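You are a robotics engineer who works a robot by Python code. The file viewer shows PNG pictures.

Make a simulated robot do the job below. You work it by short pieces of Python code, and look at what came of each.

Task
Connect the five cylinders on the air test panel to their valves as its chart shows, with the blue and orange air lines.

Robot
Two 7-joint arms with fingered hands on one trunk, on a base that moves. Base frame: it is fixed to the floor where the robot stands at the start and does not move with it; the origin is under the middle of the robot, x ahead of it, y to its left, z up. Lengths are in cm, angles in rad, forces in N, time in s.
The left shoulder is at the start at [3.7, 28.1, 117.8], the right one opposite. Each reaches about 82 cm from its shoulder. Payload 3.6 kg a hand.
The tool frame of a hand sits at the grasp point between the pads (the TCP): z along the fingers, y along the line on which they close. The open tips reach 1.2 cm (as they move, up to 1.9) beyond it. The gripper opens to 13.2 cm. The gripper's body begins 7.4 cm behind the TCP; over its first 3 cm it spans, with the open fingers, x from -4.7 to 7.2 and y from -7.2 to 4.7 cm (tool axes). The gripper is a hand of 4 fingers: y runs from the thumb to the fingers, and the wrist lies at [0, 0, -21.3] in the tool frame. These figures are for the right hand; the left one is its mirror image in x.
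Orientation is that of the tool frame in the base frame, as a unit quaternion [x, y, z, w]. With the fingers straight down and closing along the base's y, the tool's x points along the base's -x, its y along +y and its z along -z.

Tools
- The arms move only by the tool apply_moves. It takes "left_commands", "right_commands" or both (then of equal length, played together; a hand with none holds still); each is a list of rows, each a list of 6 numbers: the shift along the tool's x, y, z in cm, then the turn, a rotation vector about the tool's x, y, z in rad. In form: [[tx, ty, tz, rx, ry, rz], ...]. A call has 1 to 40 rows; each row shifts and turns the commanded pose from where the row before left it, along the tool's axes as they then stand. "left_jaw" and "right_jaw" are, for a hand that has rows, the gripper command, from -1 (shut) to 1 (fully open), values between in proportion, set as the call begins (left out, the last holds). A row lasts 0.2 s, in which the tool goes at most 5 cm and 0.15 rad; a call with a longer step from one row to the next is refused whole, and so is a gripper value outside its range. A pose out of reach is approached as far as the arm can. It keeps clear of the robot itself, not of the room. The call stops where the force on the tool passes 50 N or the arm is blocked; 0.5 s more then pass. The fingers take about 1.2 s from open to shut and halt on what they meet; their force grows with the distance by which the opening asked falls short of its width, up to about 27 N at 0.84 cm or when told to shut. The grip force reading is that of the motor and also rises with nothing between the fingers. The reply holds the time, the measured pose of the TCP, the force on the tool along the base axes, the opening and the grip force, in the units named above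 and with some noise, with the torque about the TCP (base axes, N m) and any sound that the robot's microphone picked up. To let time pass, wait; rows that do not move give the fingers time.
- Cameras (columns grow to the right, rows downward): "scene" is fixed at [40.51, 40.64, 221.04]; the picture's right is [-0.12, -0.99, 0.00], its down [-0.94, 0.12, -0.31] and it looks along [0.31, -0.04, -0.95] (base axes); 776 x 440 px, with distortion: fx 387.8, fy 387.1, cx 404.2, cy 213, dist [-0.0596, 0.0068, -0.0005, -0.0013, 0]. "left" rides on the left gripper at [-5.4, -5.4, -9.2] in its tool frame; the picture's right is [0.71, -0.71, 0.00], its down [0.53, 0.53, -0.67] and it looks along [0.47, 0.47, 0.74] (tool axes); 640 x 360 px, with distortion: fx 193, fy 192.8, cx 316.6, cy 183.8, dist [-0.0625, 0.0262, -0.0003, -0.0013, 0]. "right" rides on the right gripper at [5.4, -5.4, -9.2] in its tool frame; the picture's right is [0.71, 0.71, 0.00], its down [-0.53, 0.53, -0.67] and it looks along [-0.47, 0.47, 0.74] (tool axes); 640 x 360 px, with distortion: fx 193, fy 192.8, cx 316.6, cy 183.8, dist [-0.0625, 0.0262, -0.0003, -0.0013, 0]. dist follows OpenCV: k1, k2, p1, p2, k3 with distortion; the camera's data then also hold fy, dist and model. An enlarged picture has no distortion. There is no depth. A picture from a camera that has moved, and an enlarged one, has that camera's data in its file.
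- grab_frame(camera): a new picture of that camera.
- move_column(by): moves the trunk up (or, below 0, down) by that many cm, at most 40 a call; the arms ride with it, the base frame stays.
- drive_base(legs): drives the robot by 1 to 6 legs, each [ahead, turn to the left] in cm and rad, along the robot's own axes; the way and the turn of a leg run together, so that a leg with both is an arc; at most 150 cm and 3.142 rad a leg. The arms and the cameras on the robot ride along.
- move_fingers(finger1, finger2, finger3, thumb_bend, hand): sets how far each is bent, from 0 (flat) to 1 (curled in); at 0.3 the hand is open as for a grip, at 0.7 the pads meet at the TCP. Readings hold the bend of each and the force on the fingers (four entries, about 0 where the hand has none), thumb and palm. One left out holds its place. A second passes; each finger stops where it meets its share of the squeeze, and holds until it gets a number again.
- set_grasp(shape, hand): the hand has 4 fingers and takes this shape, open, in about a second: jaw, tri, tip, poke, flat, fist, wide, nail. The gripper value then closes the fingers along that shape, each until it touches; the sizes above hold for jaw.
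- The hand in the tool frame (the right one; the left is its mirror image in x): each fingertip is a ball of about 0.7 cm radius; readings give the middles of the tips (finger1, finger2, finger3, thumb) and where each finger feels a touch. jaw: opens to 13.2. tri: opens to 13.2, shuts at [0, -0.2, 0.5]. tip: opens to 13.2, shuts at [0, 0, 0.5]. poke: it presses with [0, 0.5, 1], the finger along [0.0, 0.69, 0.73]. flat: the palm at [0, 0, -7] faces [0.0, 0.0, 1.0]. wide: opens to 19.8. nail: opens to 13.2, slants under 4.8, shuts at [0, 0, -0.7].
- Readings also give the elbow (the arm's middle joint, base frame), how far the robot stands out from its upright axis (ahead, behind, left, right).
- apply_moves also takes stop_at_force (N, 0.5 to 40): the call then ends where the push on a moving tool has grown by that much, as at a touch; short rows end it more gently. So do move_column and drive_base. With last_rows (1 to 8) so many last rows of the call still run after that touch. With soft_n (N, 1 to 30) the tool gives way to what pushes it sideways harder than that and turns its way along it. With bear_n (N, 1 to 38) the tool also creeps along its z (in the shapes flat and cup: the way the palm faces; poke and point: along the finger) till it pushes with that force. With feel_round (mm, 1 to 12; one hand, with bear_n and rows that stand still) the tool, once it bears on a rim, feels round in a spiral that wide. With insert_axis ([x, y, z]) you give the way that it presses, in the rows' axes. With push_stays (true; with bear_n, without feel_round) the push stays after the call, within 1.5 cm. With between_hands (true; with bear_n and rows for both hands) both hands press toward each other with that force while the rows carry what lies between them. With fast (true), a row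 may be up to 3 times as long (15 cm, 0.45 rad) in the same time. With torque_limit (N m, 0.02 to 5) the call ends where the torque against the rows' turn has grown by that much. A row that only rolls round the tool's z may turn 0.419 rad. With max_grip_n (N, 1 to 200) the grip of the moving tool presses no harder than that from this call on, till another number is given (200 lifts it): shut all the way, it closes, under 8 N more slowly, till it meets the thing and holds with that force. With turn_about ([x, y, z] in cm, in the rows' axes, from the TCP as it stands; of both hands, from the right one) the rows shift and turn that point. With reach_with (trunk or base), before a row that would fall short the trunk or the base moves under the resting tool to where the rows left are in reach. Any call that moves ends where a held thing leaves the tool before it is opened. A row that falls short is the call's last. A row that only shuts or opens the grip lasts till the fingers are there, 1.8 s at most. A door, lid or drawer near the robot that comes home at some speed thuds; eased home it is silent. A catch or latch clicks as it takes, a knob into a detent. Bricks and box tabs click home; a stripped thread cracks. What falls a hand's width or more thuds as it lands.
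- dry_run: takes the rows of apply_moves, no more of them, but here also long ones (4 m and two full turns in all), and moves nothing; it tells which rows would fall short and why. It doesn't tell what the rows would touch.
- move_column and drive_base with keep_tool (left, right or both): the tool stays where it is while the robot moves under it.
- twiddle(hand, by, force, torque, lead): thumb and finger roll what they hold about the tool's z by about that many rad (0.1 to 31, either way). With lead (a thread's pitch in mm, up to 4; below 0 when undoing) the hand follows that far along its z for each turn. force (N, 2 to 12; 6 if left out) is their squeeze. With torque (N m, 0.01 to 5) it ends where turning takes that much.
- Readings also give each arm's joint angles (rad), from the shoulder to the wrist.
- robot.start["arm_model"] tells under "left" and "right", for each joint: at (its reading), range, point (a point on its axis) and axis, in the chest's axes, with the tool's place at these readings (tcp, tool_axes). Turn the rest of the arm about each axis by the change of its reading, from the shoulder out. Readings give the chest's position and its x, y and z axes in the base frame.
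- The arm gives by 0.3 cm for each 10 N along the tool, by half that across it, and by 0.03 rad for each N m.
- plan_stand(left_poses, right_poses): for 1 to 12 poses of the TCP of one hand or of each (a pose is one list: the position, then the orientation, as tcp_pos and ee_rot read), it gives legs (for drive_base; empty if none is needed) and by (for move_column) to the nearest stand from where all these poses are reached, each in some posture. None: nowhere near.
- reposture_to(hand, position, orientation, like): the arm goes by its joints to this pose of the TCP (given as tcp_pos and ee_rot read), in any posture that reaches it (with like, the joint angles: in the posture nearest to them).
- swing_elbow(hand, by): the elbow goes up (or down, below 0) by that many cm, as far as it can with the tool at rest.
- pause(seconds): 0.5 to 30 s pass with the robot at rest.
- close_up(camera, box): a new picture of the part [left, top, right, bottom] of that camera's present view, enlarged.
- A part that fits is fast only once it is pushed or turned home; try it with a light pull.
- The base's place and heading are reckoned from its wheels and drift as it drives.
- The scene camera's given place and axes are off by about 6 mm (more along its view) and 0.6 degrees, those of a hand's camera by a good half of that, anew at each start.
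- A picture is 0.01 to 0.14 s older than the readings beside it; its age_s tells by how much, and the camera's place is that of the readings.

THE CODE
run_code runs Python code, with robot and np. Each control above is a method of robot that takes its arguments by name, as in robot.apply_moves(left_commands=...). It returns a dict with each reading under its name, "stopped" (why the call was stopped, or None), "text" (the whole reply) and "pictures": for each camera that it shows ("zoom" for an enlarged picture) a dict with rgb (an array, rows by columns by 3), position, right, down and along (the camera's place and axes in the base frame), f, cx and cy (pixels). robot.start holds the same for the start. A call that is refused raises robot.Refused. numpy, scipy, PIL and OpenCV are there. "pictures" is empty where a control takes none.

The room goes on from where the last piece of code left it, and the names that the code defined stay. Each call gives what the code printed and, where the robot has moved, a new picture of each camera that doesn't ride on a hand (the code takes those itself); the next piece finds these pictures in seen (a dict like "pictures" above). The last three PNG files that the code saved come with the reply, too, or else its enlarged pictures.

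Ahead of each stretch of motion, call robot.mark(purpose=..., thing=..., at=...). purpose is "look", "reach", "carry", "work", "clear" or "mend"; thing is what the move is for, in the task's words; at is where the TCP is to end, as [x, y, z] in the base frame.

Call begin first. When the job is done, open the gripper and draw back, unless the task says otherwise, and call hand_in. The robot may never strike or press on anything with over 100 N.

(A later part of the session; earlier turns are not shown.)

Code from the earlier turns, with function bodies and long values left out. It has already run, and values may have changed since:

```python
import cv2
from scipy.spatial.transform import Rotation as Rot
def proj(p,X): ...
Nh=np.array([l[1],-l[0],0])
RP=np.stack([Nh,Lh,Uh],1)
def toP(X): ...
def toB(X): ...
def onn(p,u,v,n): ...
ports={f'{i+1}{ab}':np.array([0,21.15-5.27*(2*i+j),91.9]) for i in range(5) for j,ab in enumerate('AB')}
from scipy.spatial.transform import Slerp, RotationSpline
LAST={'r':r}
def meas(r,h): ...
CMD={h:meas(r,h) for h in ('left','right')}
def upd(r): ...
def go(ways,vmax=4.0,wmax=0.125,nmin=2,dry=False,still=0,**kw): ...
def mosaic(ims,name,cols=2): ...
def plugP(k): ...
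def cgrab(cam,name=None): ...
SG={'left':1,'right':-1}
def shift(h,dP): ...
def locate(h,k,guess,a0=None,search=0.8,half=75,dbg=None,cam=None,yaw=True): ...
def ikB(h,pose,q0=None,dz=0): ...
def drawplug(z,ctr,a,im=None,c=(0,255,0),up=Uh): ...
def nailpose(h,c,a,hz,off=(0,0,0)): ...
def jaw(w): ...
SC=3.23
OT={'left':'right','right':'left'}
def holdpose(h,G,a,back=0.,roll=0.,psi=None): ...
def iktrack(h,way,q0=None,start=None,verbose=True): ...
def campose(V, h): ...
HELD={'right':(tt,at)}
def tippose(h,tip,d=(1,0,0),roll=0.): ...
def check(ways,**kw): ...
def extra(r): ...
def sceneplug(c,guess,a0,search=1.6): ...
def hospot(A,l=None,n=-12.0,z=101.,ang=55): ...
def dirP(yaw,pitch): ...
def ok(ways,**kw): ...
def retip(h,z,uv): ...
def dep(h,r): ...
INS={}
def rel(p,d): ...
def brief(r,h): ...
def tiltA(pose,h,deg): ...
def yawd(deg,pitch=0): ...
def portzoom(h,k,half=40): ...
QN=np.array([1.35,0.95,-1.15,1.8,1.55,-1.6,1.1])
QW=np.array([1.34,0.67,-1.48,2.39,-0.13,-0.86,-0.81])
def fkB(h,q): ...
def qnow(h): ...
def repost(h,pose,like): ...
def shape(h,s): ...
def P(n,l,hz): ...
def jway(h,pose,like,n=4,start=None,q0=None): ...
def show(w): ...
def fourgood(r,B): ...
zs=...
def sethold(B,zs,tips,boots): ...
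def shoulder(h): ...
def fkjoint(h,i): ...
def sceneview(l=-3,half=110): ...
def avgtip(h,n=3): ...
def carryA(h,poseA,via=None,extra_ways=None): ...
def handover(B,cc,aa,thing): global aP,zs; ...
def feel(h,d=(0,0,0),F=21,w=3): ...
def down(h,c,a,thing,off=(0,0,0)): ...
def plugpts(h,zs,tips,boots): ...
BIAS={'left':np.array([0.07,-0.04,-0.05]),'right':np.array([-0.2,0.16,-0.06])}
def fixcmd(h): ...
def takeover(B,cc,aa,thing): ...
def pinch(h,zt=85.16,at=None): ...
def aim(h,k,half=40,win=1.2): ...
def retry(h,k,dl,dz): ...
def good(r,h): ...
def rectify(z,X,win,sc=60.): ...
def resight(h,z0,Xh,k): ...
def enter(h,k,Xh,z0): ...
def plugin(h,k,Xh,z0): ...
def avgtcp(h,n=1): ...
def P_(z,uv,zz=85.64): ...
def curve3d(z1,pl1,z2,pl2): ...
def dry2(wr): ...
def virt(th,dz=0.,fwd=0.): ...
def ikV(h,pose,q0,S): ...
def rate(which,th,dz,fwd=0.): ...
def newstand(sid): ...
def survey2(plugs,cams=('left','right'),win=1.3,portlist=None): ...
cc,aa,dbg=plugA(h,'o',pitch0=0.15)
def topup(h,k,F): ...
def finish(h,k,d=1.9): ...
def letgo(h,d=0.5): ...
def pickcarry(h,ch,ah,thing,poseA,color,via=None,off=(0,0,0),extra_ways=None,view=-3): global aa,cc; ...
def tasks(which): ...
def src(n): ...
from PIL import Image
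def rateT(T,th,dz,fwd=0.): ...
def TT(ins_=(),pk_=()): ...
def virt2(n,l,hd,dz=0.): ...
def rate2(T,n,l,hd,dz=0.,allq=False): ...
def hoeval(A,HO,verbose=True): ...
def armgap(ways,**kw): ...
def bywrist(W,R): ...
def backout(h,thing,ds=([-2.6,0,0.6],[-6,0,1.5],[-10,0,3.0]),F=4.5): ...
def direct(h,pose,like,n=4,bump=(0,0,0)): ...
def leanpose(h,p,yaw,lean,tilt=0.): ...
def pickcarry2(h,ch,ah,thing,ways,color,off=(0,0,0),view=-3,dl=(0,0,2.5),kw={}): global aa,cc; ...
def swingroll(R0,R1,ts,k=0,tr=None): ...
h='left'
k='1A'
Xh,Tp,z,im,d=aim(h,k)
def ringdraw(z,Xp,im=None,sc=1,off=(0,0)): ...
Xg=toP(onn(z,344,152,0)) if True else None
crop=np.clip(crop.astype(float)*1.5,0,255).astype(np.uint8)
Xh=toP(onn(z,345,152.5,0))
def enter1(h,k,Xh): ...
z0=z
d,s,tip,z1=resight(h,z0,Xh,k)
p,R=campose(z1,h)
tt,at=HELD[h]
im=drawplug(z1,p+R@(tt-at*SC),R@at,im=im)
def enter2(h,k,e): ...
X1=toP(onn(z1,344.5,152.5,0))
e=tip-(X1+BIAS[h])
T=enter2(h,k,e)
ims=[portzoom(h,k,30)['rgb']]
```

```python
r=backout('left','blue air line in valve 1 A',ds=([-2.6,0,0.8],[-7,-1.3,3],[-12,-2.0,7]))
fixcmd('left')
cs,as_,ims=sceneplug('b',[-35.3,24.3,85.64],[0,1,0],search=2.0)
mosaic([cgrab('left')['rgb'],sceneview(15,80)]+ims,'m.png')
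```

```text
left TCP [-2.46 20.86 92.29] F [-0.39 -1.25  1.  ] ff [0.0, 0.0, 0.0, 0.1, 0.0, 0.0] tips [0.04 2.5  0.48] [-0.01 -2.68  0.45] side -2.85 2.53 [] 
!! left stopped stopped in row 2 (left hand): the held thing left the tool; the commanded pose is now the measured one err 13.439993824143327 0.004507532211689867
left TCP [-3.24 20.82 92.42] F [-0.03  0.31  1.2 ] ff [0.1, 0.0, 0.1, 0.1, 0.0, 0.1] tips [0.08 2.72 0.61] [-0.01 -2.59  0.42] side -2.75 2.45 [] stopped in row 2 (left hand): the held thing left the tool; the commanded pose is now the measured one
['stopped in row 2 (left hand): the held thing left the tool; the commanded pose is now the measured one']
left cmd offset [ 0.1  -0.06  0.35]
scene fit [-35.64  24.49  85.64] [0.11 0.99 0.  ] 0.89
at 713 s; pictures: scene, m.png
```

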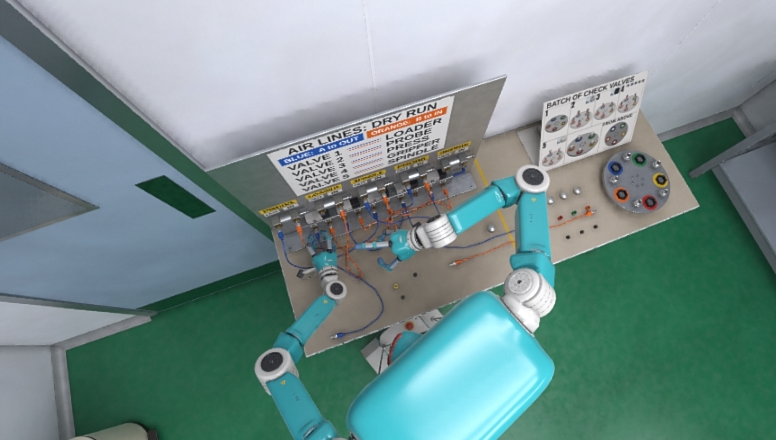

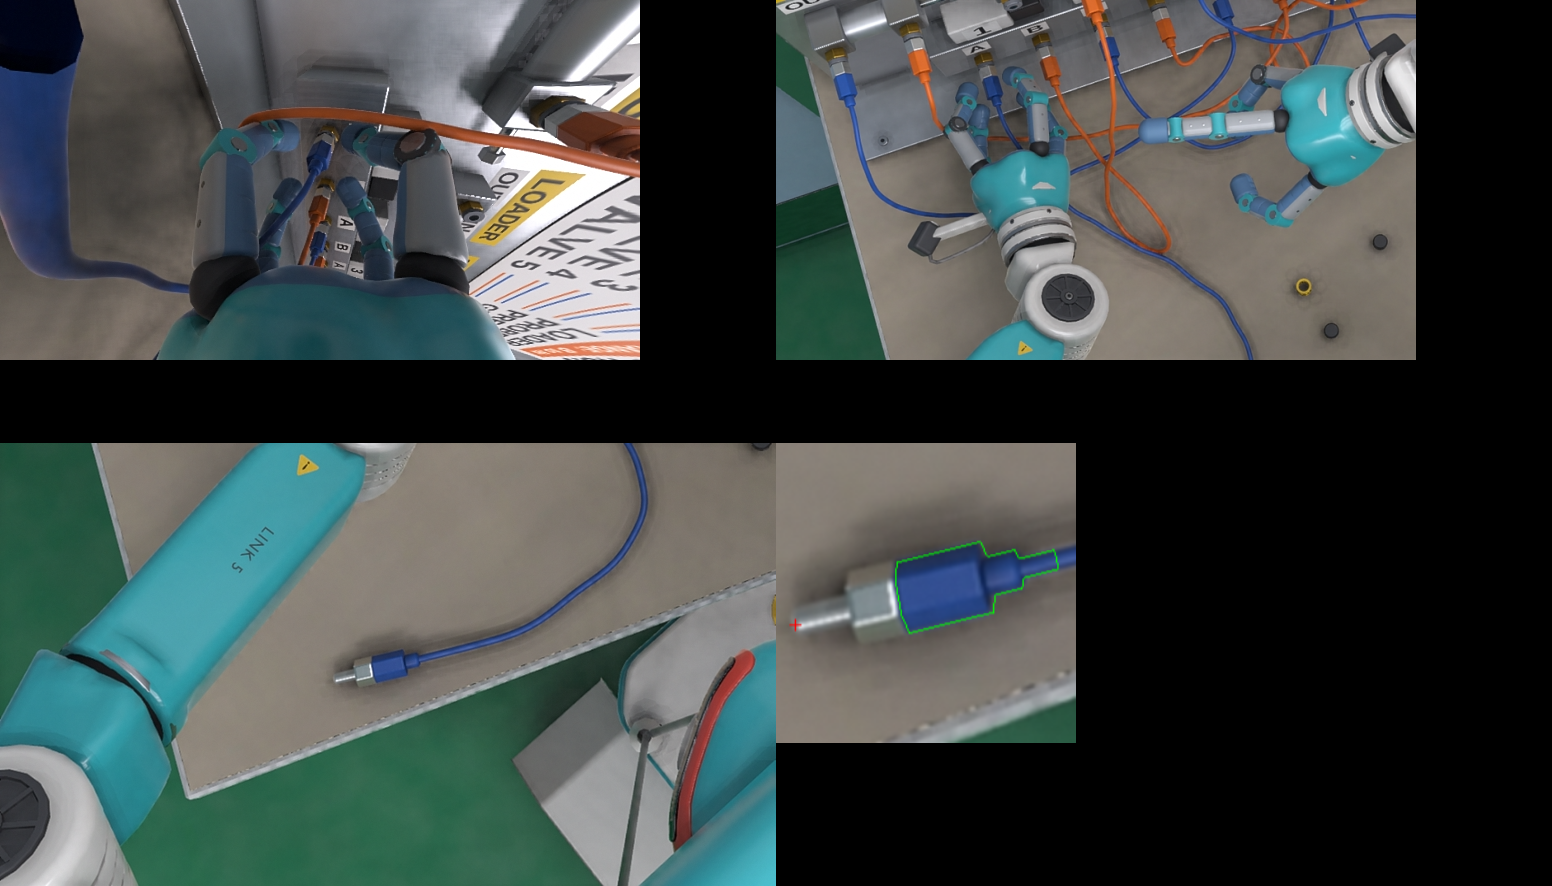

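```python
h='left'; base=CMD[h]; w=[rel(base,d) for d in ([-2,0,0.6],[-6.3,-1.3,2.7],[-11.3,-2.0,6.7])]; ok({h:w},vmax=1.5)
r=go({h:w},vmax=1.5,stop_at_force=4.5); brief(r,h); print(extra(r))
mosaic([cgrab('left')['rgb'],sceneview(15,80)],'m.png')
hov=nailpose('left',cs,as_,5.0,off=(0.3,0,0)); w=jway('left',hov,QN,n=4); print([toP(x[0]).round(1) for x in w],check({'left':w})); iktrack('left',w)
```

```text
left TCP [-14.56  18.87  99.27] F [0. 0. 1.] ff [0.0, 0.0, 0.0, 0.0, 0.1, 0.0] tips [0.03 2.62 0.5 ] [-0.01 -2.59  0.42] side -2.7 2.45 [] 
[]
[array([-17.2,  22.4,  94.6]), array([-22.1,  24.9,  91. ]), array([-28.4,  26. ,  89.4]), array([-35.2,  25.8,  90. ])] every row is in reach
left err 0.00 min|q6| 1.27 [ 0.84  0.61 -1.45  1.97 -0.12 -1.27 -0.32] elbow [-47.19  45.91 112.7 ]
left err 0.00 min|q6| 1.29 [ 0.69  0.64 -1.24  2.02  0.21 -1.37 -0.08] elbow [-50.79  46.41 110.25]
left err 0.00 min|q6| 1.42 [ 0.54  0.62 -1.03  2.06  0.48 -1.58  0.23] elbow [-54.16  45.7  107.61]
left err 0.00 min|q6| 1.64 [ 0.4   0.56 -0.81  2.11  0.7  -1.87  0.64] elbow [-57.05  43.63 104.83]
at 719 s; pictures: scene, m.png
```

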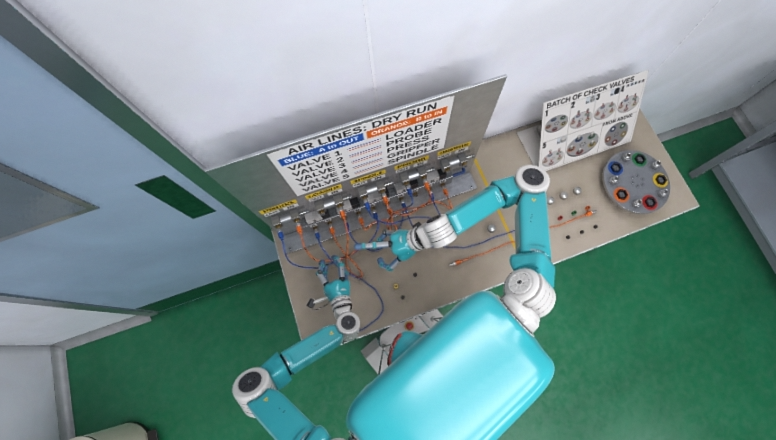

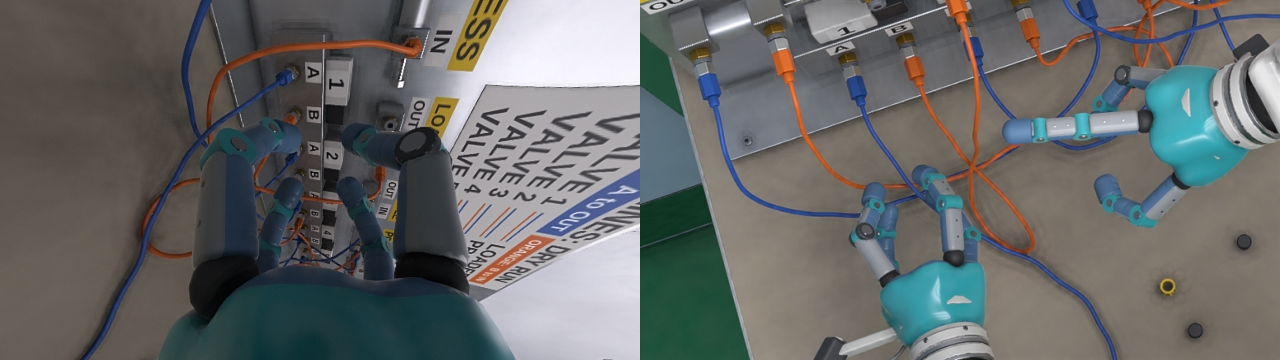

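```python
fixcmd('left')
w2=jway('left',hov,QN,n=8); print([toP(x[0]).round(1) for x in w2])
robot.mark(purpose='reach',thing='blue air line (free plug, for LOADER OUT)',at=[float(x) for x in hov[0]])
r=repost('left',hov,QN); print(extra(r)); shape('left','nail'); shape('right','jaw')
dbg=[]; res=locate('left',10,cs,a0=as_,search=1.2,dbg=dbg); print(res)
mosaic([dbg[0],cgrab('left')['rgb'],cgrab('right')['rgb'],sceneview(10,100)],'m.png')
for HO in (dict(l=22,n=-21,z=103,ang=68),dict(l=24,n=-21,z=105,ang=60),dict(l=25,n=-20,z=106,ang=58)): hoeval('left',HO)
```

```text
left cmd offset [-0.14  0.14 -0.03]
[array([-15.7,  20.8,  96.9]), array([-17.3,  22.5,  94.6]), array([-19.5,  23.9,  92.6]), array([-22.2,  24.9,  91. ]), array([-25.1,  25.6,  89.9]), array([-28.4,  26. ,  89.4]), array([-31.8,  26. ,  89.4]), array([-35.2,  25.8,  90. ])]
left reposture err 0.19 [ 1.06  0.83 -1.56  2.13  1.06 -1.29  1.11] elbow [-46.58  50.59 120.98] None
[]
left TCP [-35.03  25.88  90.08] F [0.36 0.23 0.3 ] ff [0.0, 0.0, 0.0, 0.0, 0.0, 0.0] tips [-0.03  7.11  0.63] [ 0.06 -7.03  0.63] side -9.42 9.26 [] 
right TCP [-19.26   3.57 111.86] F [-0.27  0.16 -0.2 ] ff [0.0, 0.0, 0.0, 0.1, 0.1, 0.0] tips [-0.05  7.04  0.62] [ 0.   -7.28  0.56] side 7.43 -7.39 [] 
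(array([-35.6 ,  24.48,  85.64]), array([0.11, 0.99, 0.  ]), 0.92)
{'l': 22, 'n': -21, 'z': 103, 'ang': 68}  A e0.0 q2 0.68 q4 1.69 q6 -1.26| Aup e0.0 q2 0.78 q4 1.64 q6 -1.33| W e0.0 q2 0.67 q4 2.38 q6 -1.05| G e0.0 q2 0.49 q4 2.02 q6 -0.93| elbowB [-17. -24. 114.]
{'l': 24, 'n': -21, 'z': 105, 'ang': 60}  A e0.0 q2 0.73 q4 1.69 q6 -1.29| Aup e0.0 q2 0.81 q4 1.59 q6 -1.38| W e0.0 q2 0.43 q4 2.36 q6 -1.34| G e0.0 q2 0.36 q4 1.99 q6 -1.16| elbowB [-17. -20. 115.]
{'l': 25, 'n': -20, 'z': 106, 'ang': 58}  A e0.0 q2 0.74 q4 1.64 q6 -1.31| Aup e0.0 q2 0.80 q4 1.52 q6 -1.41| W e0.0 q2 0.39 q4 2.32 q6 -1.39| G e0.0 q2 0.34 q4 1.95 q6 -1.19| elbowB [-17. -19. 116.]
at 723 s; pictures: scene, m.png
```

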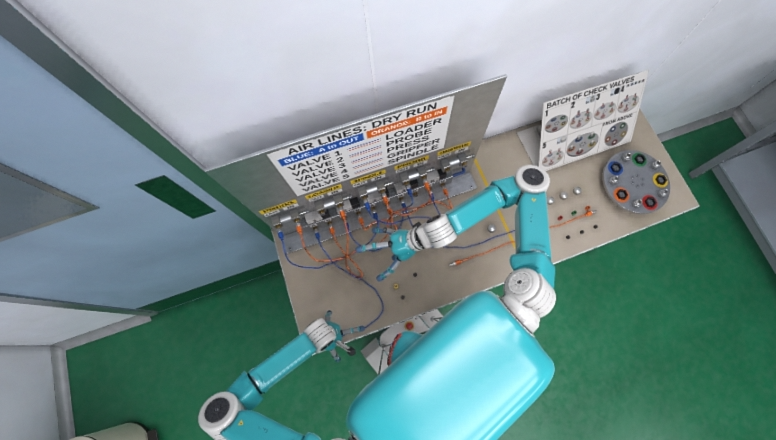

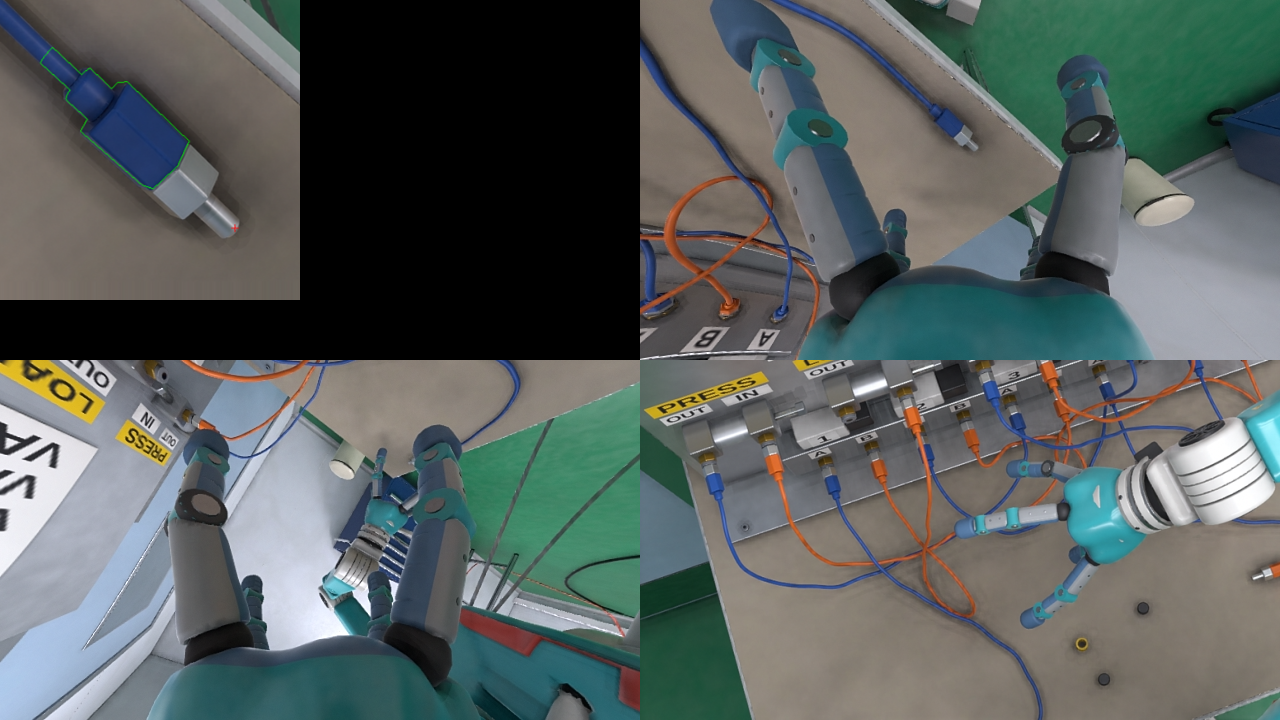

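```python
HO=dict(l=23,n=-21,z=104.5,ang=62); poseA,G,pW=hoeval('left',HO)
pG=holdpose('right',G,dirP(62,2),0); k='LOADER_OUT'; h='right'
wi=[tippose(h,[-14,20,107],yawd(45,0)),tippose(h,[-7,17,106],yawd(18,0)),tippose(h,ports[k]+[-2,0,0]),tippose(h,ports[k]+[2.4,0,0])]
QH=np.array([1.6,0.6,-2.0,2.35,0.0,-1.3,-0.4])
q,e,m,j=ikB(h,pW,q0=QH); print(q,e,j[3]); iktrack(h,[pG]+wi,q0=q,start=pW)
print([toP(x[0]).round(1) for x in jway(h,pW,QH,n=6)])
Rs,res_=swingroll(CMD['right'][1],pW[1],[0.4,0.75,1],0); print(res_,toP(pW[0]-pW[1]@[0,0,21.3]))
wr=[bywrist(W,R) for W,R in zip(([-25,-9.5,121.5],[-29.5,-6,118]),Rs)]+[pW]
print(check({h:wr+[pG]+wi})); iktrack(h,wr+[pG]+wi)
```

```text
{'l': 23, 'n': -21, 'z': 104.5, 'ang': 62}  A e0.0 q2 0.71 q4 1.69 q6 -1.28| Aup e0.0 q2 0.79 q4 1.60 q6 -1.36| W e0.0 q2 0.52 q4 2.38 q6 -1.28| G e0.0 q2 0.39 q4 2.02 q6 -1.08| elbowB [-19. -23. 112.]
[ 1.17  0.55 -1.66  2.39 -0.23 -1.38 -0.74] 0.00030514356205748786 [-14.4  -23.61 120.15]
right err 0.00 min|q6| 1.15 [ 1.2   0.41 -1.63  2.02 -0.18 -1.15 -0.71] elbow [-15.24 -19.4  119.66]
right err 0.00 min|q6| 1.25 [ 1.16  0.44 -1.57  2.06 -0.21 -1.43 -0.67] elbow [-15.29 -20.71 118.83]
right err 0.00 min|q6| 1.53 [ 1.11  0.27 -1.46  1.78 -0.16 -1.76 -0.63] elbow [-17.68 -16.34 116.34]
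right err 0.00 min|q6| 1.79 [ 1.12  0.1  -1.38  1.39 -0.14 -1.82 -0.57] elbow [-20.21 -11.87 115.69]
right err 0.00 min|q6| 1.69 [ 1.14  0.13 -1.36  1.29 -0.11 -1.69 -0.58] elbow [-19.48 -12.25 116.54]
[array([-19.7,   5.2, 109.8]), array([-20.4,   6.9, 108.2]), array([-21.2,   8.7, 107.4]), array([-22.4,  10.4, 107.1]), array([-24. ,  12. , 107.5]), array([-26.1,  13.3, 108.3])]
-0.727993992064963 [-35.54  -4.35 115.63]
every row is in reach
right err 0.01 min|q6| 0.92 [ 0.81  0.87 -1.02  2.41  0.48 -0.97 -1.02] elbow [-17.67 -37.16 117.11]
right err 0.00 min|q6| 1.02 [ 0.78  0.68 -1.16  2.38  0.09 -1.1  -1.12] elbow [-18.54 -32.3  112.9 ]
right err 0.01 min|q6| 1.19 [ 0.75  0.51 -1.32  2.38 -0.23 -1.27 -1.22] elbow [-20.46 -28.3  109.53]
right err 0.00 min|q6| 1.07 [ 0.82  0.37 -1.29  2.02 -0.19 -1.07 -1.18] elbow [-20.34 -23.12 109.86]
right err 0.00 min|q6| 1.15 [ 0.76  0.36 -1.22  2.05 -0.34 -1.31 -1.12] elbow [-21.4  -23.97 108.55]
right err 0.00 min|q6| 1.40 [ 0.76  0.16 -1.14  1.77 -0.51 -1.62 -1.02] elbow [-23.91 -18.35 107.44]
right err 0.00 min|q6| 1.66 [ 0.84 -0.01 -1.05  1.39 -0.56 -1.71 -0.89] elbow [-25.32 -12.83 108.91]
right err 0.00 min|q6| 1.59 [ 0.89  0.02 -1.    1.28 -0.52 -1.59 -0.88] elbow [-24.03 -12.81 110.15]
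at 723 s; pictures: scene
```

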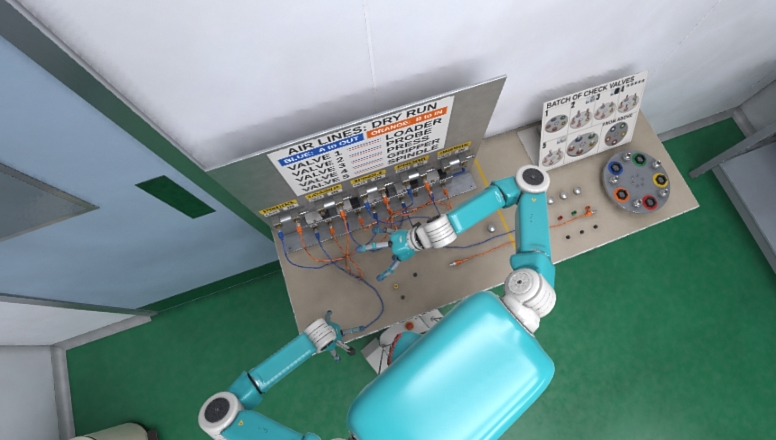

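```python
ch,ah,_=res
r=go({'left':[nailpose('left',ch,ah,2.7)]},vmax=0.45,left_jaw=jaw(2.3)); brief(r,'left')
dbg=[]; res2=locate('left',10,ch,a0=ah,dbg=dbg); print(res2)
wA=[leanpose('left',[-34,27.5,93],84,0,2),leanpose('left',[-27.5,27,101.5],76,0,6),poseA]
ways={'left':wA,'right':wr}; print(check(ways,vmax=3.0),armgap(ways,vmax=3.0))
if res2[2]>0.88 and np.linalg.norm(res2[0]-ch)<0.35:
    ch,ah,_=res2
    done=pickcarry2('left',ch,ah,'blue air line (free plug, for LOADER OUT)',ways,'b',view=10,kw=dict(right_jaw=jaw(4.8))); print(done,qnow('right'))
```

```text
left TCP [-35.42  25.87  87.75] F [-0.1   0.02  0.1 ] ff [0.1, 0.0, 0.1, 0.0, 0.0, 0.0] tips [ 0.02  1.94 -0.72] [-0.02 -2.44 -0.69] side -9.64 9.63 [] 
(array([-35.47,  24.45,  85.64]), array([0.11, 0.99, 0.  ]), 0.94)
every row is in reach [19.5 18.8 17.8 16.8 15.3 12.7 10.6  8.8  7.   6.2  6.2]
left TCP [-35.32  25.85  85.52] F [-0.59  0.55  0.  ] ff [0.0, 0.0, 0.1, 0.1, 0.0, 0.1] tips [-0.07  1.78 -0.68] [-0.05 -1.81 -0.66] side -9.35 9.63 [] 
tcp [-35.31  25.69  85.51] move [-0.01  0.03 -0.35]
left TCP [-35.44  25.58  85.35] F [ 0.12 -0.85  5.8 ] ff [0.0, 3.7, 1.5, 0.1, 3.5, 0.0] tips [ 0.01  1.11 -0.73] [-0.02 -1.08 -0.69] side -9.21 8.89 [] 
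[None, [0.04, 0.7, -0.55], [8.85, -0.03, 0.17], [0.04, -0.74, -0.46]]
left TCP [-35.34  25.79  87.61] F [ 0.12 -0.85  0.9 ] ff [0.0, 4.2, 0.1, 0.0, 4.3, 0.0] tips [ 0.01  1.11 -0.73] [-0.02 -1.08 -0.69] side -8.24 7.92 [] 
[None, [0.03, 0.74, -0.28], None, [-0.06, -0.54, -0.45]]
left TCP [-21.05  22.94 104.68] F [-0.14 -0.17 -0.2 ] ff [0.0, 4.7, 0.0, 0.0, 4.5, 0.1] tips [ 0.01  1.11 -0.73] [-0.02 -1.08 -0.69] side -8.24 7.92 [] 
[]
A-held: centre [-21.62  21.8  105.05] yaw/pitch [61.66 -2.97] q 4.95 shift [0.09 0.01] pinch at s=1.84
True [ 0.76  0.51 -1.32  2.4  -0.22 -1.3  -1.2 ]
at 732 s; pictures: scene, m.png
```

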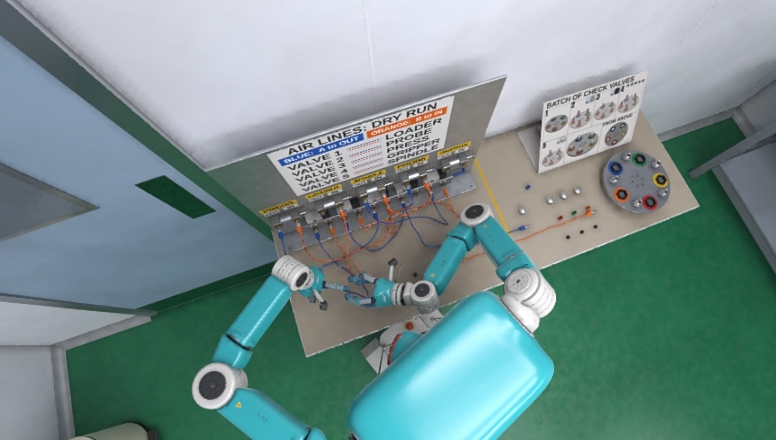

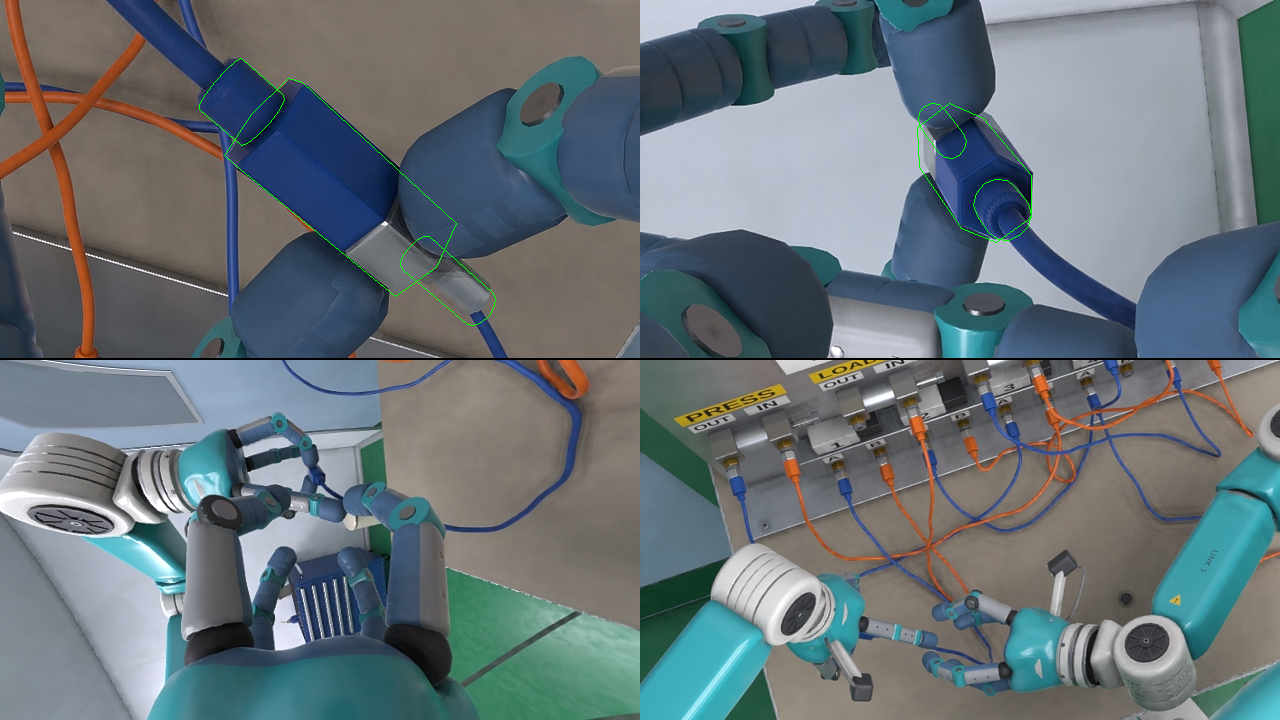

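```python
print(handover('right',cc,aa,'blue air line (plug for LOADER OUT)')); print(qnow('right'))
```

```text
pre-grasp error [ 0.09 -0.14 -0.04]
right TCP [-22.04  21.21 105.31] F [-0.45 -0.62  0.1 ] ff [0.0, 0.1, 0.0, 0.0, 0.0, 0.1] tips [0.01 2.46 0.59] [-0.01 -2.45  0.4 ] side 2.39 -2.31 [] 
left TCP [-21.04  22.94 104.67] F [-0.31  0.89 -0.4 ] ff [0.0, 4.4, 0.0, 0.1, 5.3, 0.0] tips [ 0.01  1.11 -0.73] [-0.02 -1.08 -0.69] side -8.24 7.92 [] 
right TCP [-21.96  21.2  105.3 ] F [0.91 0.41 1.1 ] ff [13.9, 14.7, 11.3, 0.0, 16.3, 0.0] tips [-0.02  1.05  0.49] [-0.03 -0.95  0.52] side 1.31 -0.8 [] 
left TCP [-21.07  22.9  104.63] F [-0.82 -0.43 -1.3 ] ff [0.0, 4.9, 0.0, 0.1, 4.6, 0.0] tips [ 0.04  1.05 -0.67] [ 0.   -1.01 -0.61] side -8.24 8.05 [] 
[[1.31, -0.09, 0.49], [-0.02, 1.05, 0.49], [-0.8, -0.01, 0.4], [-0.03, -0.95, 0.52]]
right TCP [-21.98  21.17 105.28] F [-0.15  0.24  0.3 ] ff [14.4, 15.1, 10.8, 0.0, 14.6, 0.0] tips [-0.02  1.05  0.49] [-0.03 -0.95  0.52] side 1.31 -0.8 [] 
left TCP [-19.16  26.35 111.53] F [ 0.1  -0.02 -0.4 ] ff [0.0, 0.0, 0.1, 0.1, 0.1, 0.1] tips [-0.02  2.08 -0.62] [ 0.03 -1.99 -0.74] side -9.38 9.42 [] 
True
[ 0.88  0.36 -1.28  2.04 -0.04 -1.15 -1.21]
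at 738 s; pictures: scene, m.png
```

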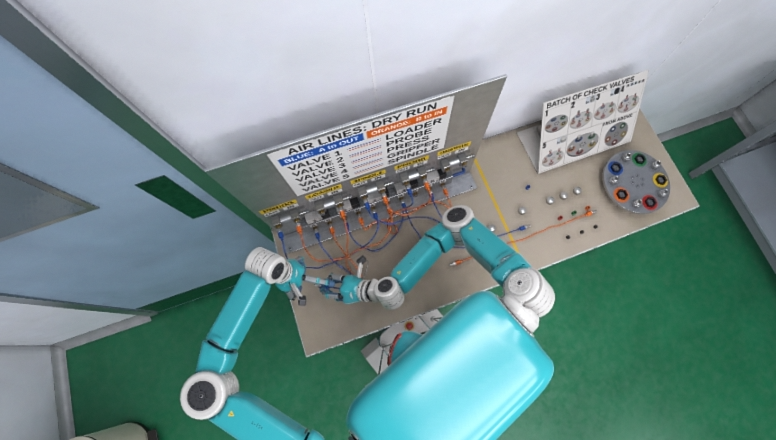

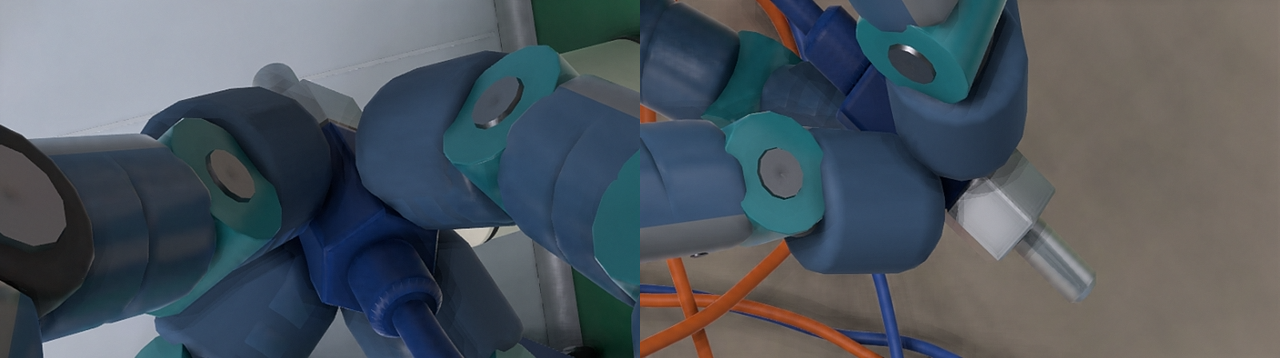

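```python
h='right'; k='LOADER_OUT'
ims=sethold(h,zs,[(275,86),(443,286)],[(408,312),(177,22)])
wr=[tippose(h,[-18.5,22.5,106],yawd(57,-2)),tippose(h,[-14,19.5,107],yawd(44,0)),tippose(h,[-7,16.8,106],yawd(18,0)),tippose(h,ports[k]+[-2,0,0])]
pL=leanpose('left',[-32,35,106],95,0,0); print(ikB('left',pL,q0=QN)[:2])
sl=Slerp([0,1],Rot.from_matrix([CMD['left'][1],pL[1]]))
wl=[(toB(p),sl(t).as_matrix()) for p,t in (([-20,31,112.5],0.1),([-25,35,111],0.45),([-30,35.5,108],0.8))]+[pL]
ways={'left':wl,'right':wr}; ok(ways,vmax=2.8); ok({h:wr+[tippose(h,ports[k]+[2.5,0,0])]}); print(armgap(ways,vmax=2.8))
robot.mark(purpose='carry',thing='blue air line to LOADER OUT',at=[float(x) for x in tippose(h,ports[k]+[1.3,0,0])[0]])
r=go(ways,vmax=2.8); brief(r,h); brief(r,'left'); print(extra(r),qnow(h))
Xh,Tp,z,im,d=aim(h,k); print(Xh-ports[k],Tp)
mosaic([z['rgb'],im,cgrab(h)['rgb'],sceneview(10,90)],'m.png')
```

```text
tip [-20.22  24.17 104.53] yaw/pitch [62.61 -6.24] tool tip [-0.51 -0.59  3.46] a [-0.24 -0.21  0.95] shift [-0.17  0.12 -0.07] res 0.8
(array([ 1.47,  1.21, -1.54,  2.18,  1.59, -1.28,  0.97]), np.float64(5.156345953145656e-05))
Traceback (most recent call last):
  File "code284", line 7, in <module>
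    ways={'left':wl,'right':wr}; ok(ways,vmax=2.8); ok({h:wr+[tippose(h,ports[k]+[2.5,0,0])]}); print(armgap(ways,vmax=2.8))
                                                    ~~^^^^^^^^^^^^^^^^^^^^^^^^^^^^^^^^^^^^^^^^
  File "code100", line 9, in ok
    if not t.startswith('every row'): raise RuntimeError(t)
                                      ^^^^^^^^^^^^^^^^^^^^^
RuntimeError: right hand would fall short: row 11, 12, 13 (row 11: the arm would meet the other arm; short by 2.1 cm and 0.105 rad; the last pose is in reach with the trunk moved by 5.0 cm; with reach_with the robot looks for a place from which the rows are in reach)
at 738 s; pictures: scene
```

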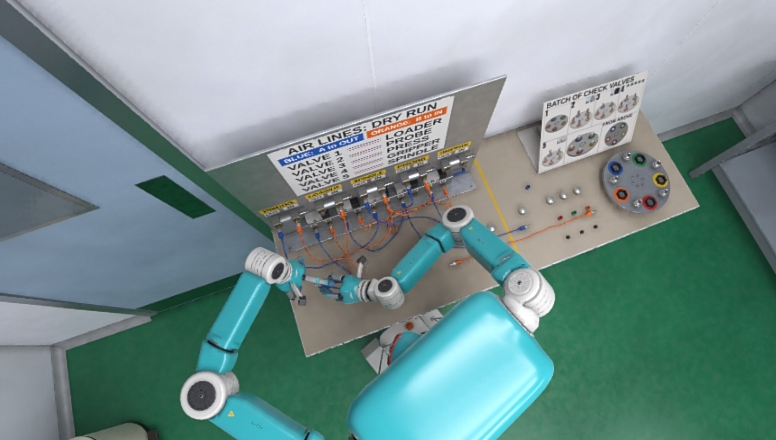

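```python
ok({h:wr+[tippose(h,ports[k]+[2.5,0,0])],'left':wl+[pL]},vmax=2.8); print(armgap(ways,vmax=2.8))
robot.mark(purpose='carry',thing='blue air line to LOADER OUT',at=[float(x) for x in tippose(h,ports[k]+[1.3,0,0])[0]])
r=go(ways,vmax=2.8); brief(r,h); brief(r,'left'); print(extra(r),qnow(h))
Xh,Tp,z,im,d=aim(h,k); print(Xh-ports[k],Tp)
mosaic([z['rgb'],im,cgrab(h)['rgb'],sceneview(10,90)],'m.png')
```

```text
[ 5.9  7.7  9.7 12.1 14.6 15.2 15.2 15.3 14.6 12.6 10.8  9.1  8.3]
right TCP [ -5.74  16.25 104.86] F [-0.59 -0.79  0.1 ] ff [15.6, 15.0, 10.4, 0.2, 14.3, 0.0] tips [-0.02  1.05  0.49] [-0.03 -0.95  0.52] side 1.48 -0.8 [] 
left TCP [-32.13  35.06 106.15] F [-0.18 -0.78  0.3 ] ff [0.0, 0.0, 0.1, 0.0, 0.1, 0.0] tips [-0.02  2.08 -0.62] [ 0.03 -1.99 -0.74] side -9.38 9.6 [] 
[] [ 0.88 -0.01 -1.04  1.37 -0.5  -1.74 -0.89]
hole - nominal [ 0.    0.01 -0.03] sd [0. 0. 0.] score 0.77 tip - hole [-2.02  0.03 -0.03] model tip px [360. 242.]
[ 0.    0.01 -0.03] [ -1.99  16.07 104.49]
at 741 s; pictures: scene, m.png
```

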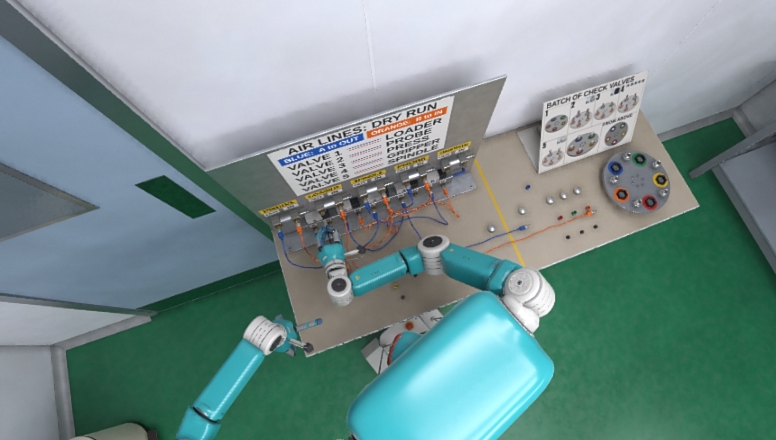

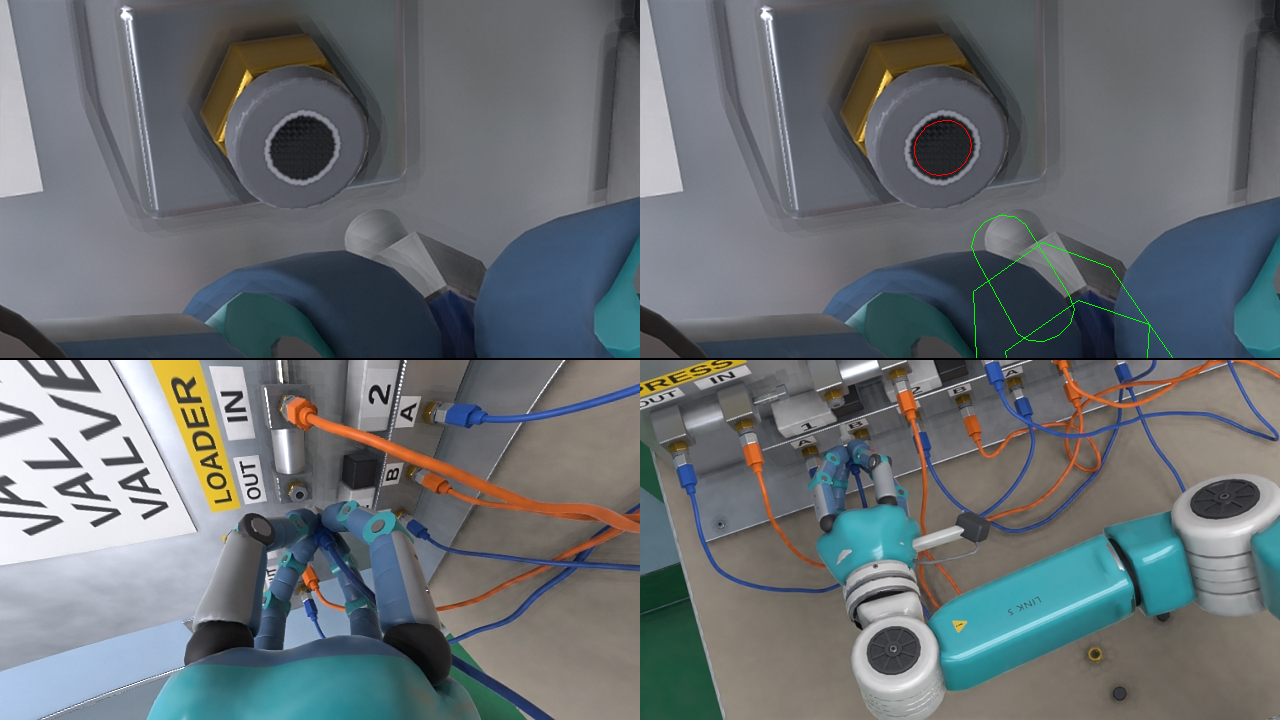

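```python
retip(h,z,(374,238)); done,ims=plugin(h,k,Xh,z); print(done); mosaic(ims+[cgrab(h)['rgb'],sceneview(15,70)],'m.png')
```

```text
tip moved by [-0.02 -0.03 -0.13]
tip-mouth [-0.63  0.16 -0.2 ] F [ 0.32 -0.38  0.5 ] stop None []
resight [ 0.   -0.23 -0.08] score 0.96 err [-0.7  -0.03 -0.03]
tip-mouth [0.71 0.06 0.01] F [-2.1  -1.57 -1.1 ] stop stopped in row 6 (right hand): the force on the tool changed by as much as was asked; the commanded pose now lies on the row's line, as far along as the tool got []
tip-mouth [1.3  0.23 0.03] F [-18.87  -3.61   1.1 ] stop None ['heard: snap']
tip-mouth [ 1.28  0.02 -0.  ] F [7.18 1.34 0.  ] stop None []
DONE ['1A', '1B', '2A', '2B', '3A', '3B', '4A', '5A', '5B', 'LOADER_IN', 'LOADER_OUT', 'PRESS_IN', 'PRESS_OUT', 'PROBE_IN', 'PROBE_OUT', 'SPINDLE_IN', 'SPINDLE_OUT']
True
at 748 s; pictures: scene, m.png
```

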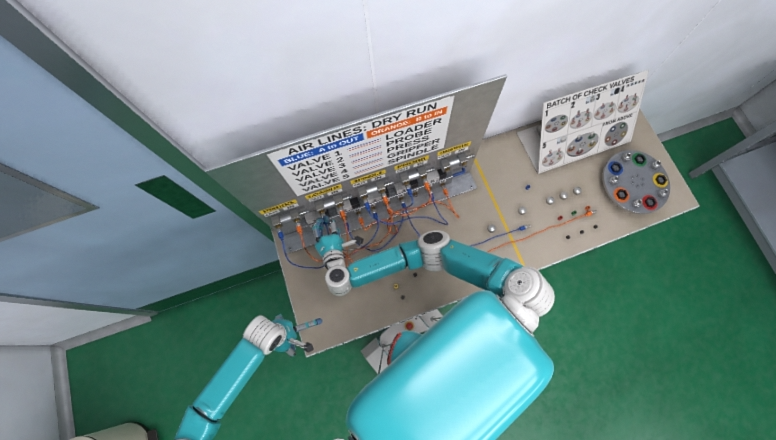

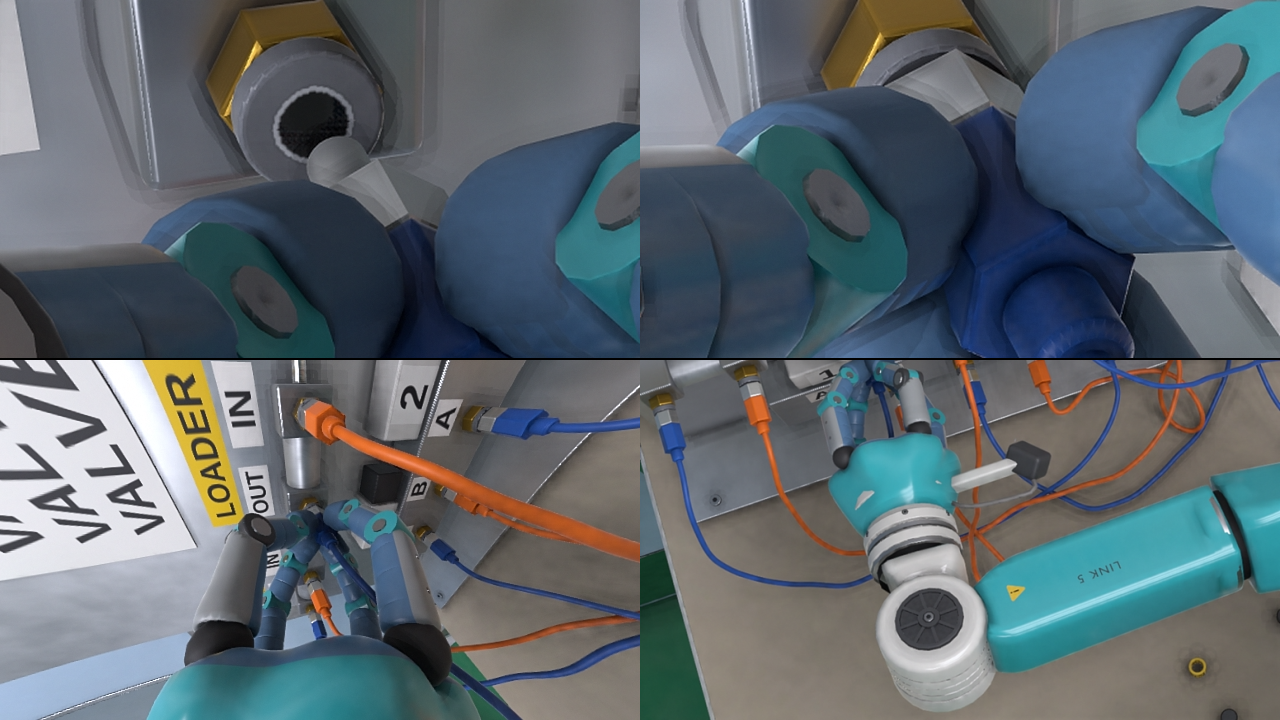

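```python
def hotasks(A,HO):
    B=OT[A]; poseA,G,aP=hospot(A,**HO); poseA=tiltA(poseA,A,8); a=dirP(SG[A]*HO['ang'],2)
    return [(A+' A',A,poseA,QN),(B+' W',B,holdpose(B,G,a,9.5),QW),(B+' G',B,holdpose(B,G,a,0),QW)]
T=TT([('right','4B'),('left','GRIPPER_OUT'),('left','GRIPPER_IN')],[('left','L8',[-26.2,-22.1,0],[0,1,0]),('right','R7',[-21.9,-50.3,0],[0,-1,0]),('right','R8',[-27,-48,0],[0,-1,0])])
T=[t for t in T if not t[0].endswith('GRIPPER_IN out')]+[('drag','left',leanpose('left',[-28.5,-5,96],90,0),QN)]+hotasks('left',dict(l=-5,n=-22,z=102,ang=45))+hotasks('right',dict(l=-36,n=-22,z=104,ang=60))
for n,l,hd,dz in [(-57.7,-1.2,-0.45,-8),(-57.7,-1.2,-0.45,-13),(-57.7,-1.2,-0.55,-10),(-57.7,-1.2,-0.55,-15),(-57.7,-1.2,-0.65,-13),(-55,-6,-0.45,-12),(-53,-3.5,-0.45,-10)]: rate2(T,n,l,hd,dz)
```

```text
-57.7 -1.2 -0.45 -8 : ['left GRIPPER_OUT out(e0.0 q2 -0.07 q4 1.33 q6 -1.73)', 'left GRIPPER_IN in(e0.0 q2 -0.23 q4 0.53 q6 -1.45)', 'right W(e0.0 q2 0.82 q4 2.50 q6 -0.73)']
-57.7 -1.2 -0.45 -13 : ['left GRIPPER_OUT out(e0.0 q2 -0.03 q4 1.38 q6 -1.66)', 'left GRIPPER_IN in(e0.0 q2 -0.14 q4 0.68 q6 -1.51)', 'right W(e0.0 q2 -0.24 q4 2.51 q6 -1.74)']
-57.7 -1.2 -0.55 -10 : ['right 4B in(e0.0 q2 -0.00 q4 1.14 q6 -0.83)']
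-57.7 -1.2 -0.55 -15 : ['right W(e0.0 q2 0.76 q4 2.47 q6 -0.75)']
-57.7 -1.2 -0.65 -13 : ['right 4B in(e0.0 q2 -0.09 q4 1.07 q6 -0.77)', 'drag(e0.0 q2 0.94 q4 2.49 q6 -1.25)']
-55 -6 -0.45 -12 : ['drag(e0.0 q2 0.81 q4 2.51 q6 -1.37)', 'right W(e1.2 q2 -0.40 q4 2.51 q6 -1.74)', 'left W(e0.0 q2 0.39 q4 2.44 q6 -1.63)']
-53 -3.5 -0.45 -10 : ['left GRIPPER_OUT out(e0.0 q2 -0.10 q4 1.52 q6 -1.72)', 'left GRIPPER_IN in(e0.0 q2 -0.09 q4 1.00 q6 -1.64)', 'drag(e0.0 q2 0.66 q4 2.45 q6 -1.31)', 'right W(e2.7 q2 -0.40 q4 2.51 q6 -1.77)']
at 748 s; pictures: none, as the robot has not moved
```

```python
r=backout('right','blue air line in LOADER OUT',ds=([-2.6,0,1.2],[-4.5,-0.5,3.5],[-6,-1.5,6.0]))
fixcmd('right')
TURN=-0.917; DZ=-11.
x,y,hd=LAST['r']['robot x, y, heading']; cax=np.array([x,y,0.])
def preturn(pose):
    Q=Rot.from_euler('z',-TURN).as_matrix(); return (cax+Q@(pose[0]-cax)+[0,0,-DZ],Q@pose[1])
c8=plugP((8,'L')); postL=nailpose('left',c8,[0,1,0],7.5); postR=holdpose('right',[-29,-37,106],dirP(20,2),0)
pL=preturn(postL); pR=preturn(postR); print(toP(pL[0]),toP(pR[0]),toP(pR[0]-pR[1]@[0,0,21.3]))
print(ikB('left',pL,q0=QN)[:2],ikB('right',pR,q0=qnow('right'))[:2])
sl=Slerp([0,1],Rot.from_matrix([CMD['left'][1],pL[1]])); sr=Slerp([0,1],Rot.from_matrix([CMD['right'][1],pR[1]]))
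W0=toP(CMD['right'][0]-CMD['right'][1]@[0,0,21.3]); W1=toP(pR[0]-pR[1]@[0,0,21.3]); print(W0,W1)
wr=[bywrist(W0+(W1-W0)*t+[0,0,b],sr(t).as_matrix()) for t,b in ((0.35,1),(0.7,1),(0.9,0.3))]+[pR]
p0=toP(CMD['left'][0]); p1=toP(pL[0])
wl=[(toB(p0+(p1-p0)*t+[-b,0,0]),sl(t).as_matrix()) for t,b in ((0.1,0),(0.4,0.5),(0.75,0.8))]+[pL]
ways={'left':wl,'right':wr}; print(check(ways),armgap(ways),[toP(x[0]).round(1) for x in wr]); iktrack('right',wr); iktrack('left',wl)
mosaic([cgrab('right')['rgb'],sceneview(10,90)],'m.png')
```

```text
right TCP [ -2.19  16.2  105.02] F [-0.2   0.04 -0.2 ] ff [0.0, 0.0, 0.0, 0.0, 0.0, 0.0] tips [0.03 2.39 0.47] [ 0.03 -2.47  0.43] side 2.62 -2.16 [] 
right TCP [ -8.21  14.73 110.9 ] F [ 0.42 -0.4   0.3 ] ff [0.0, 0.1, 0.0, 0.0, 0.0, 0.0] tips [0.05 2.69 0.53] [-0.01 -2.66  0.44] side 2.62 -2.5 [] 
[]
right cmd offset [ 0.21 -0.29 -0.2 ]
[-22.92  11.94 103.47] [-11.94  -0.7  117.19] [-17.94 -19.79 124.47]
(array([ 1.66,  0.42, -1.6 ,  1.73,  1.64, -1.24,  2.16]), np.float64(2.667644344353958e-05)) (array([ 0.55,  1.24, -0.62,  2.38,  0.91, -0.52, -1.89]), np.float64(0.00016223330704520829))
[-28.57  14.8  116.85] [-17.94 -19.79 124.47]
every row is in reach [ 9.8 11.9 14.5 16.8 19.  20.1 20.2 19.8 18.8 16.8 14.5 11.6  9.   7.8] [array([ -6.4,  11.2, 114. ]), array([ -8.3,   6.1, 116.2]), array([-10.6,   1.9, 116.8]), array([-11.9,  -0.7, 117.2])]
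right err 0.00 min|q6| 1.56 [ 0.79  0.37 -0.91  2.05 -0.25 -1.56 -1.27] elbow [-20.17 -23.72 109.66]
right err 0.01 min|q6| 1.10 [ 0.71  0.8  -0.77  2.32  0.24 -1.1  -1.43] elbow [-19.   -36.79 114.06]
right err 0.01 min|q6| 0.69 [ 0.66  1.13 -0.74  2.38  0.56 -0.69 -1.57] elbow [-20.69 -44.96 120.17]
right err 0.01 min|q6| 0.42 [ 0.69  1.34 -0.8   2.39  0.76 -0.42 -1.69] elbow [-22.2  -48.4  125.26]
left err 0.00 min|q6| 1.42 [ 1.32  1.12 -1.33  2.16  1.53 -1.42  1.12] elbow [-50.05  54.1  131.58]
left err 0.00 min|q6| 1.43 [ 1.36  0.88 -1.35  2.1   1.49 -1.45  1.54] elbow [-43.92  50.23 129.97]
left err 0.00 min|q6| 1.46 [ 1.41  0.61 -1.36  1.94  1.47 -1.48  1.95] elbow [-38.05  43.85 128.39]
left err 0.00 min|q6| 1.48 [ 1.44  0.4  -1.36  1.73  1.46 -1.49  2.16] elbow [-34.94  38.13 127.54]
at 753 s; pictures: scene, m.png
```

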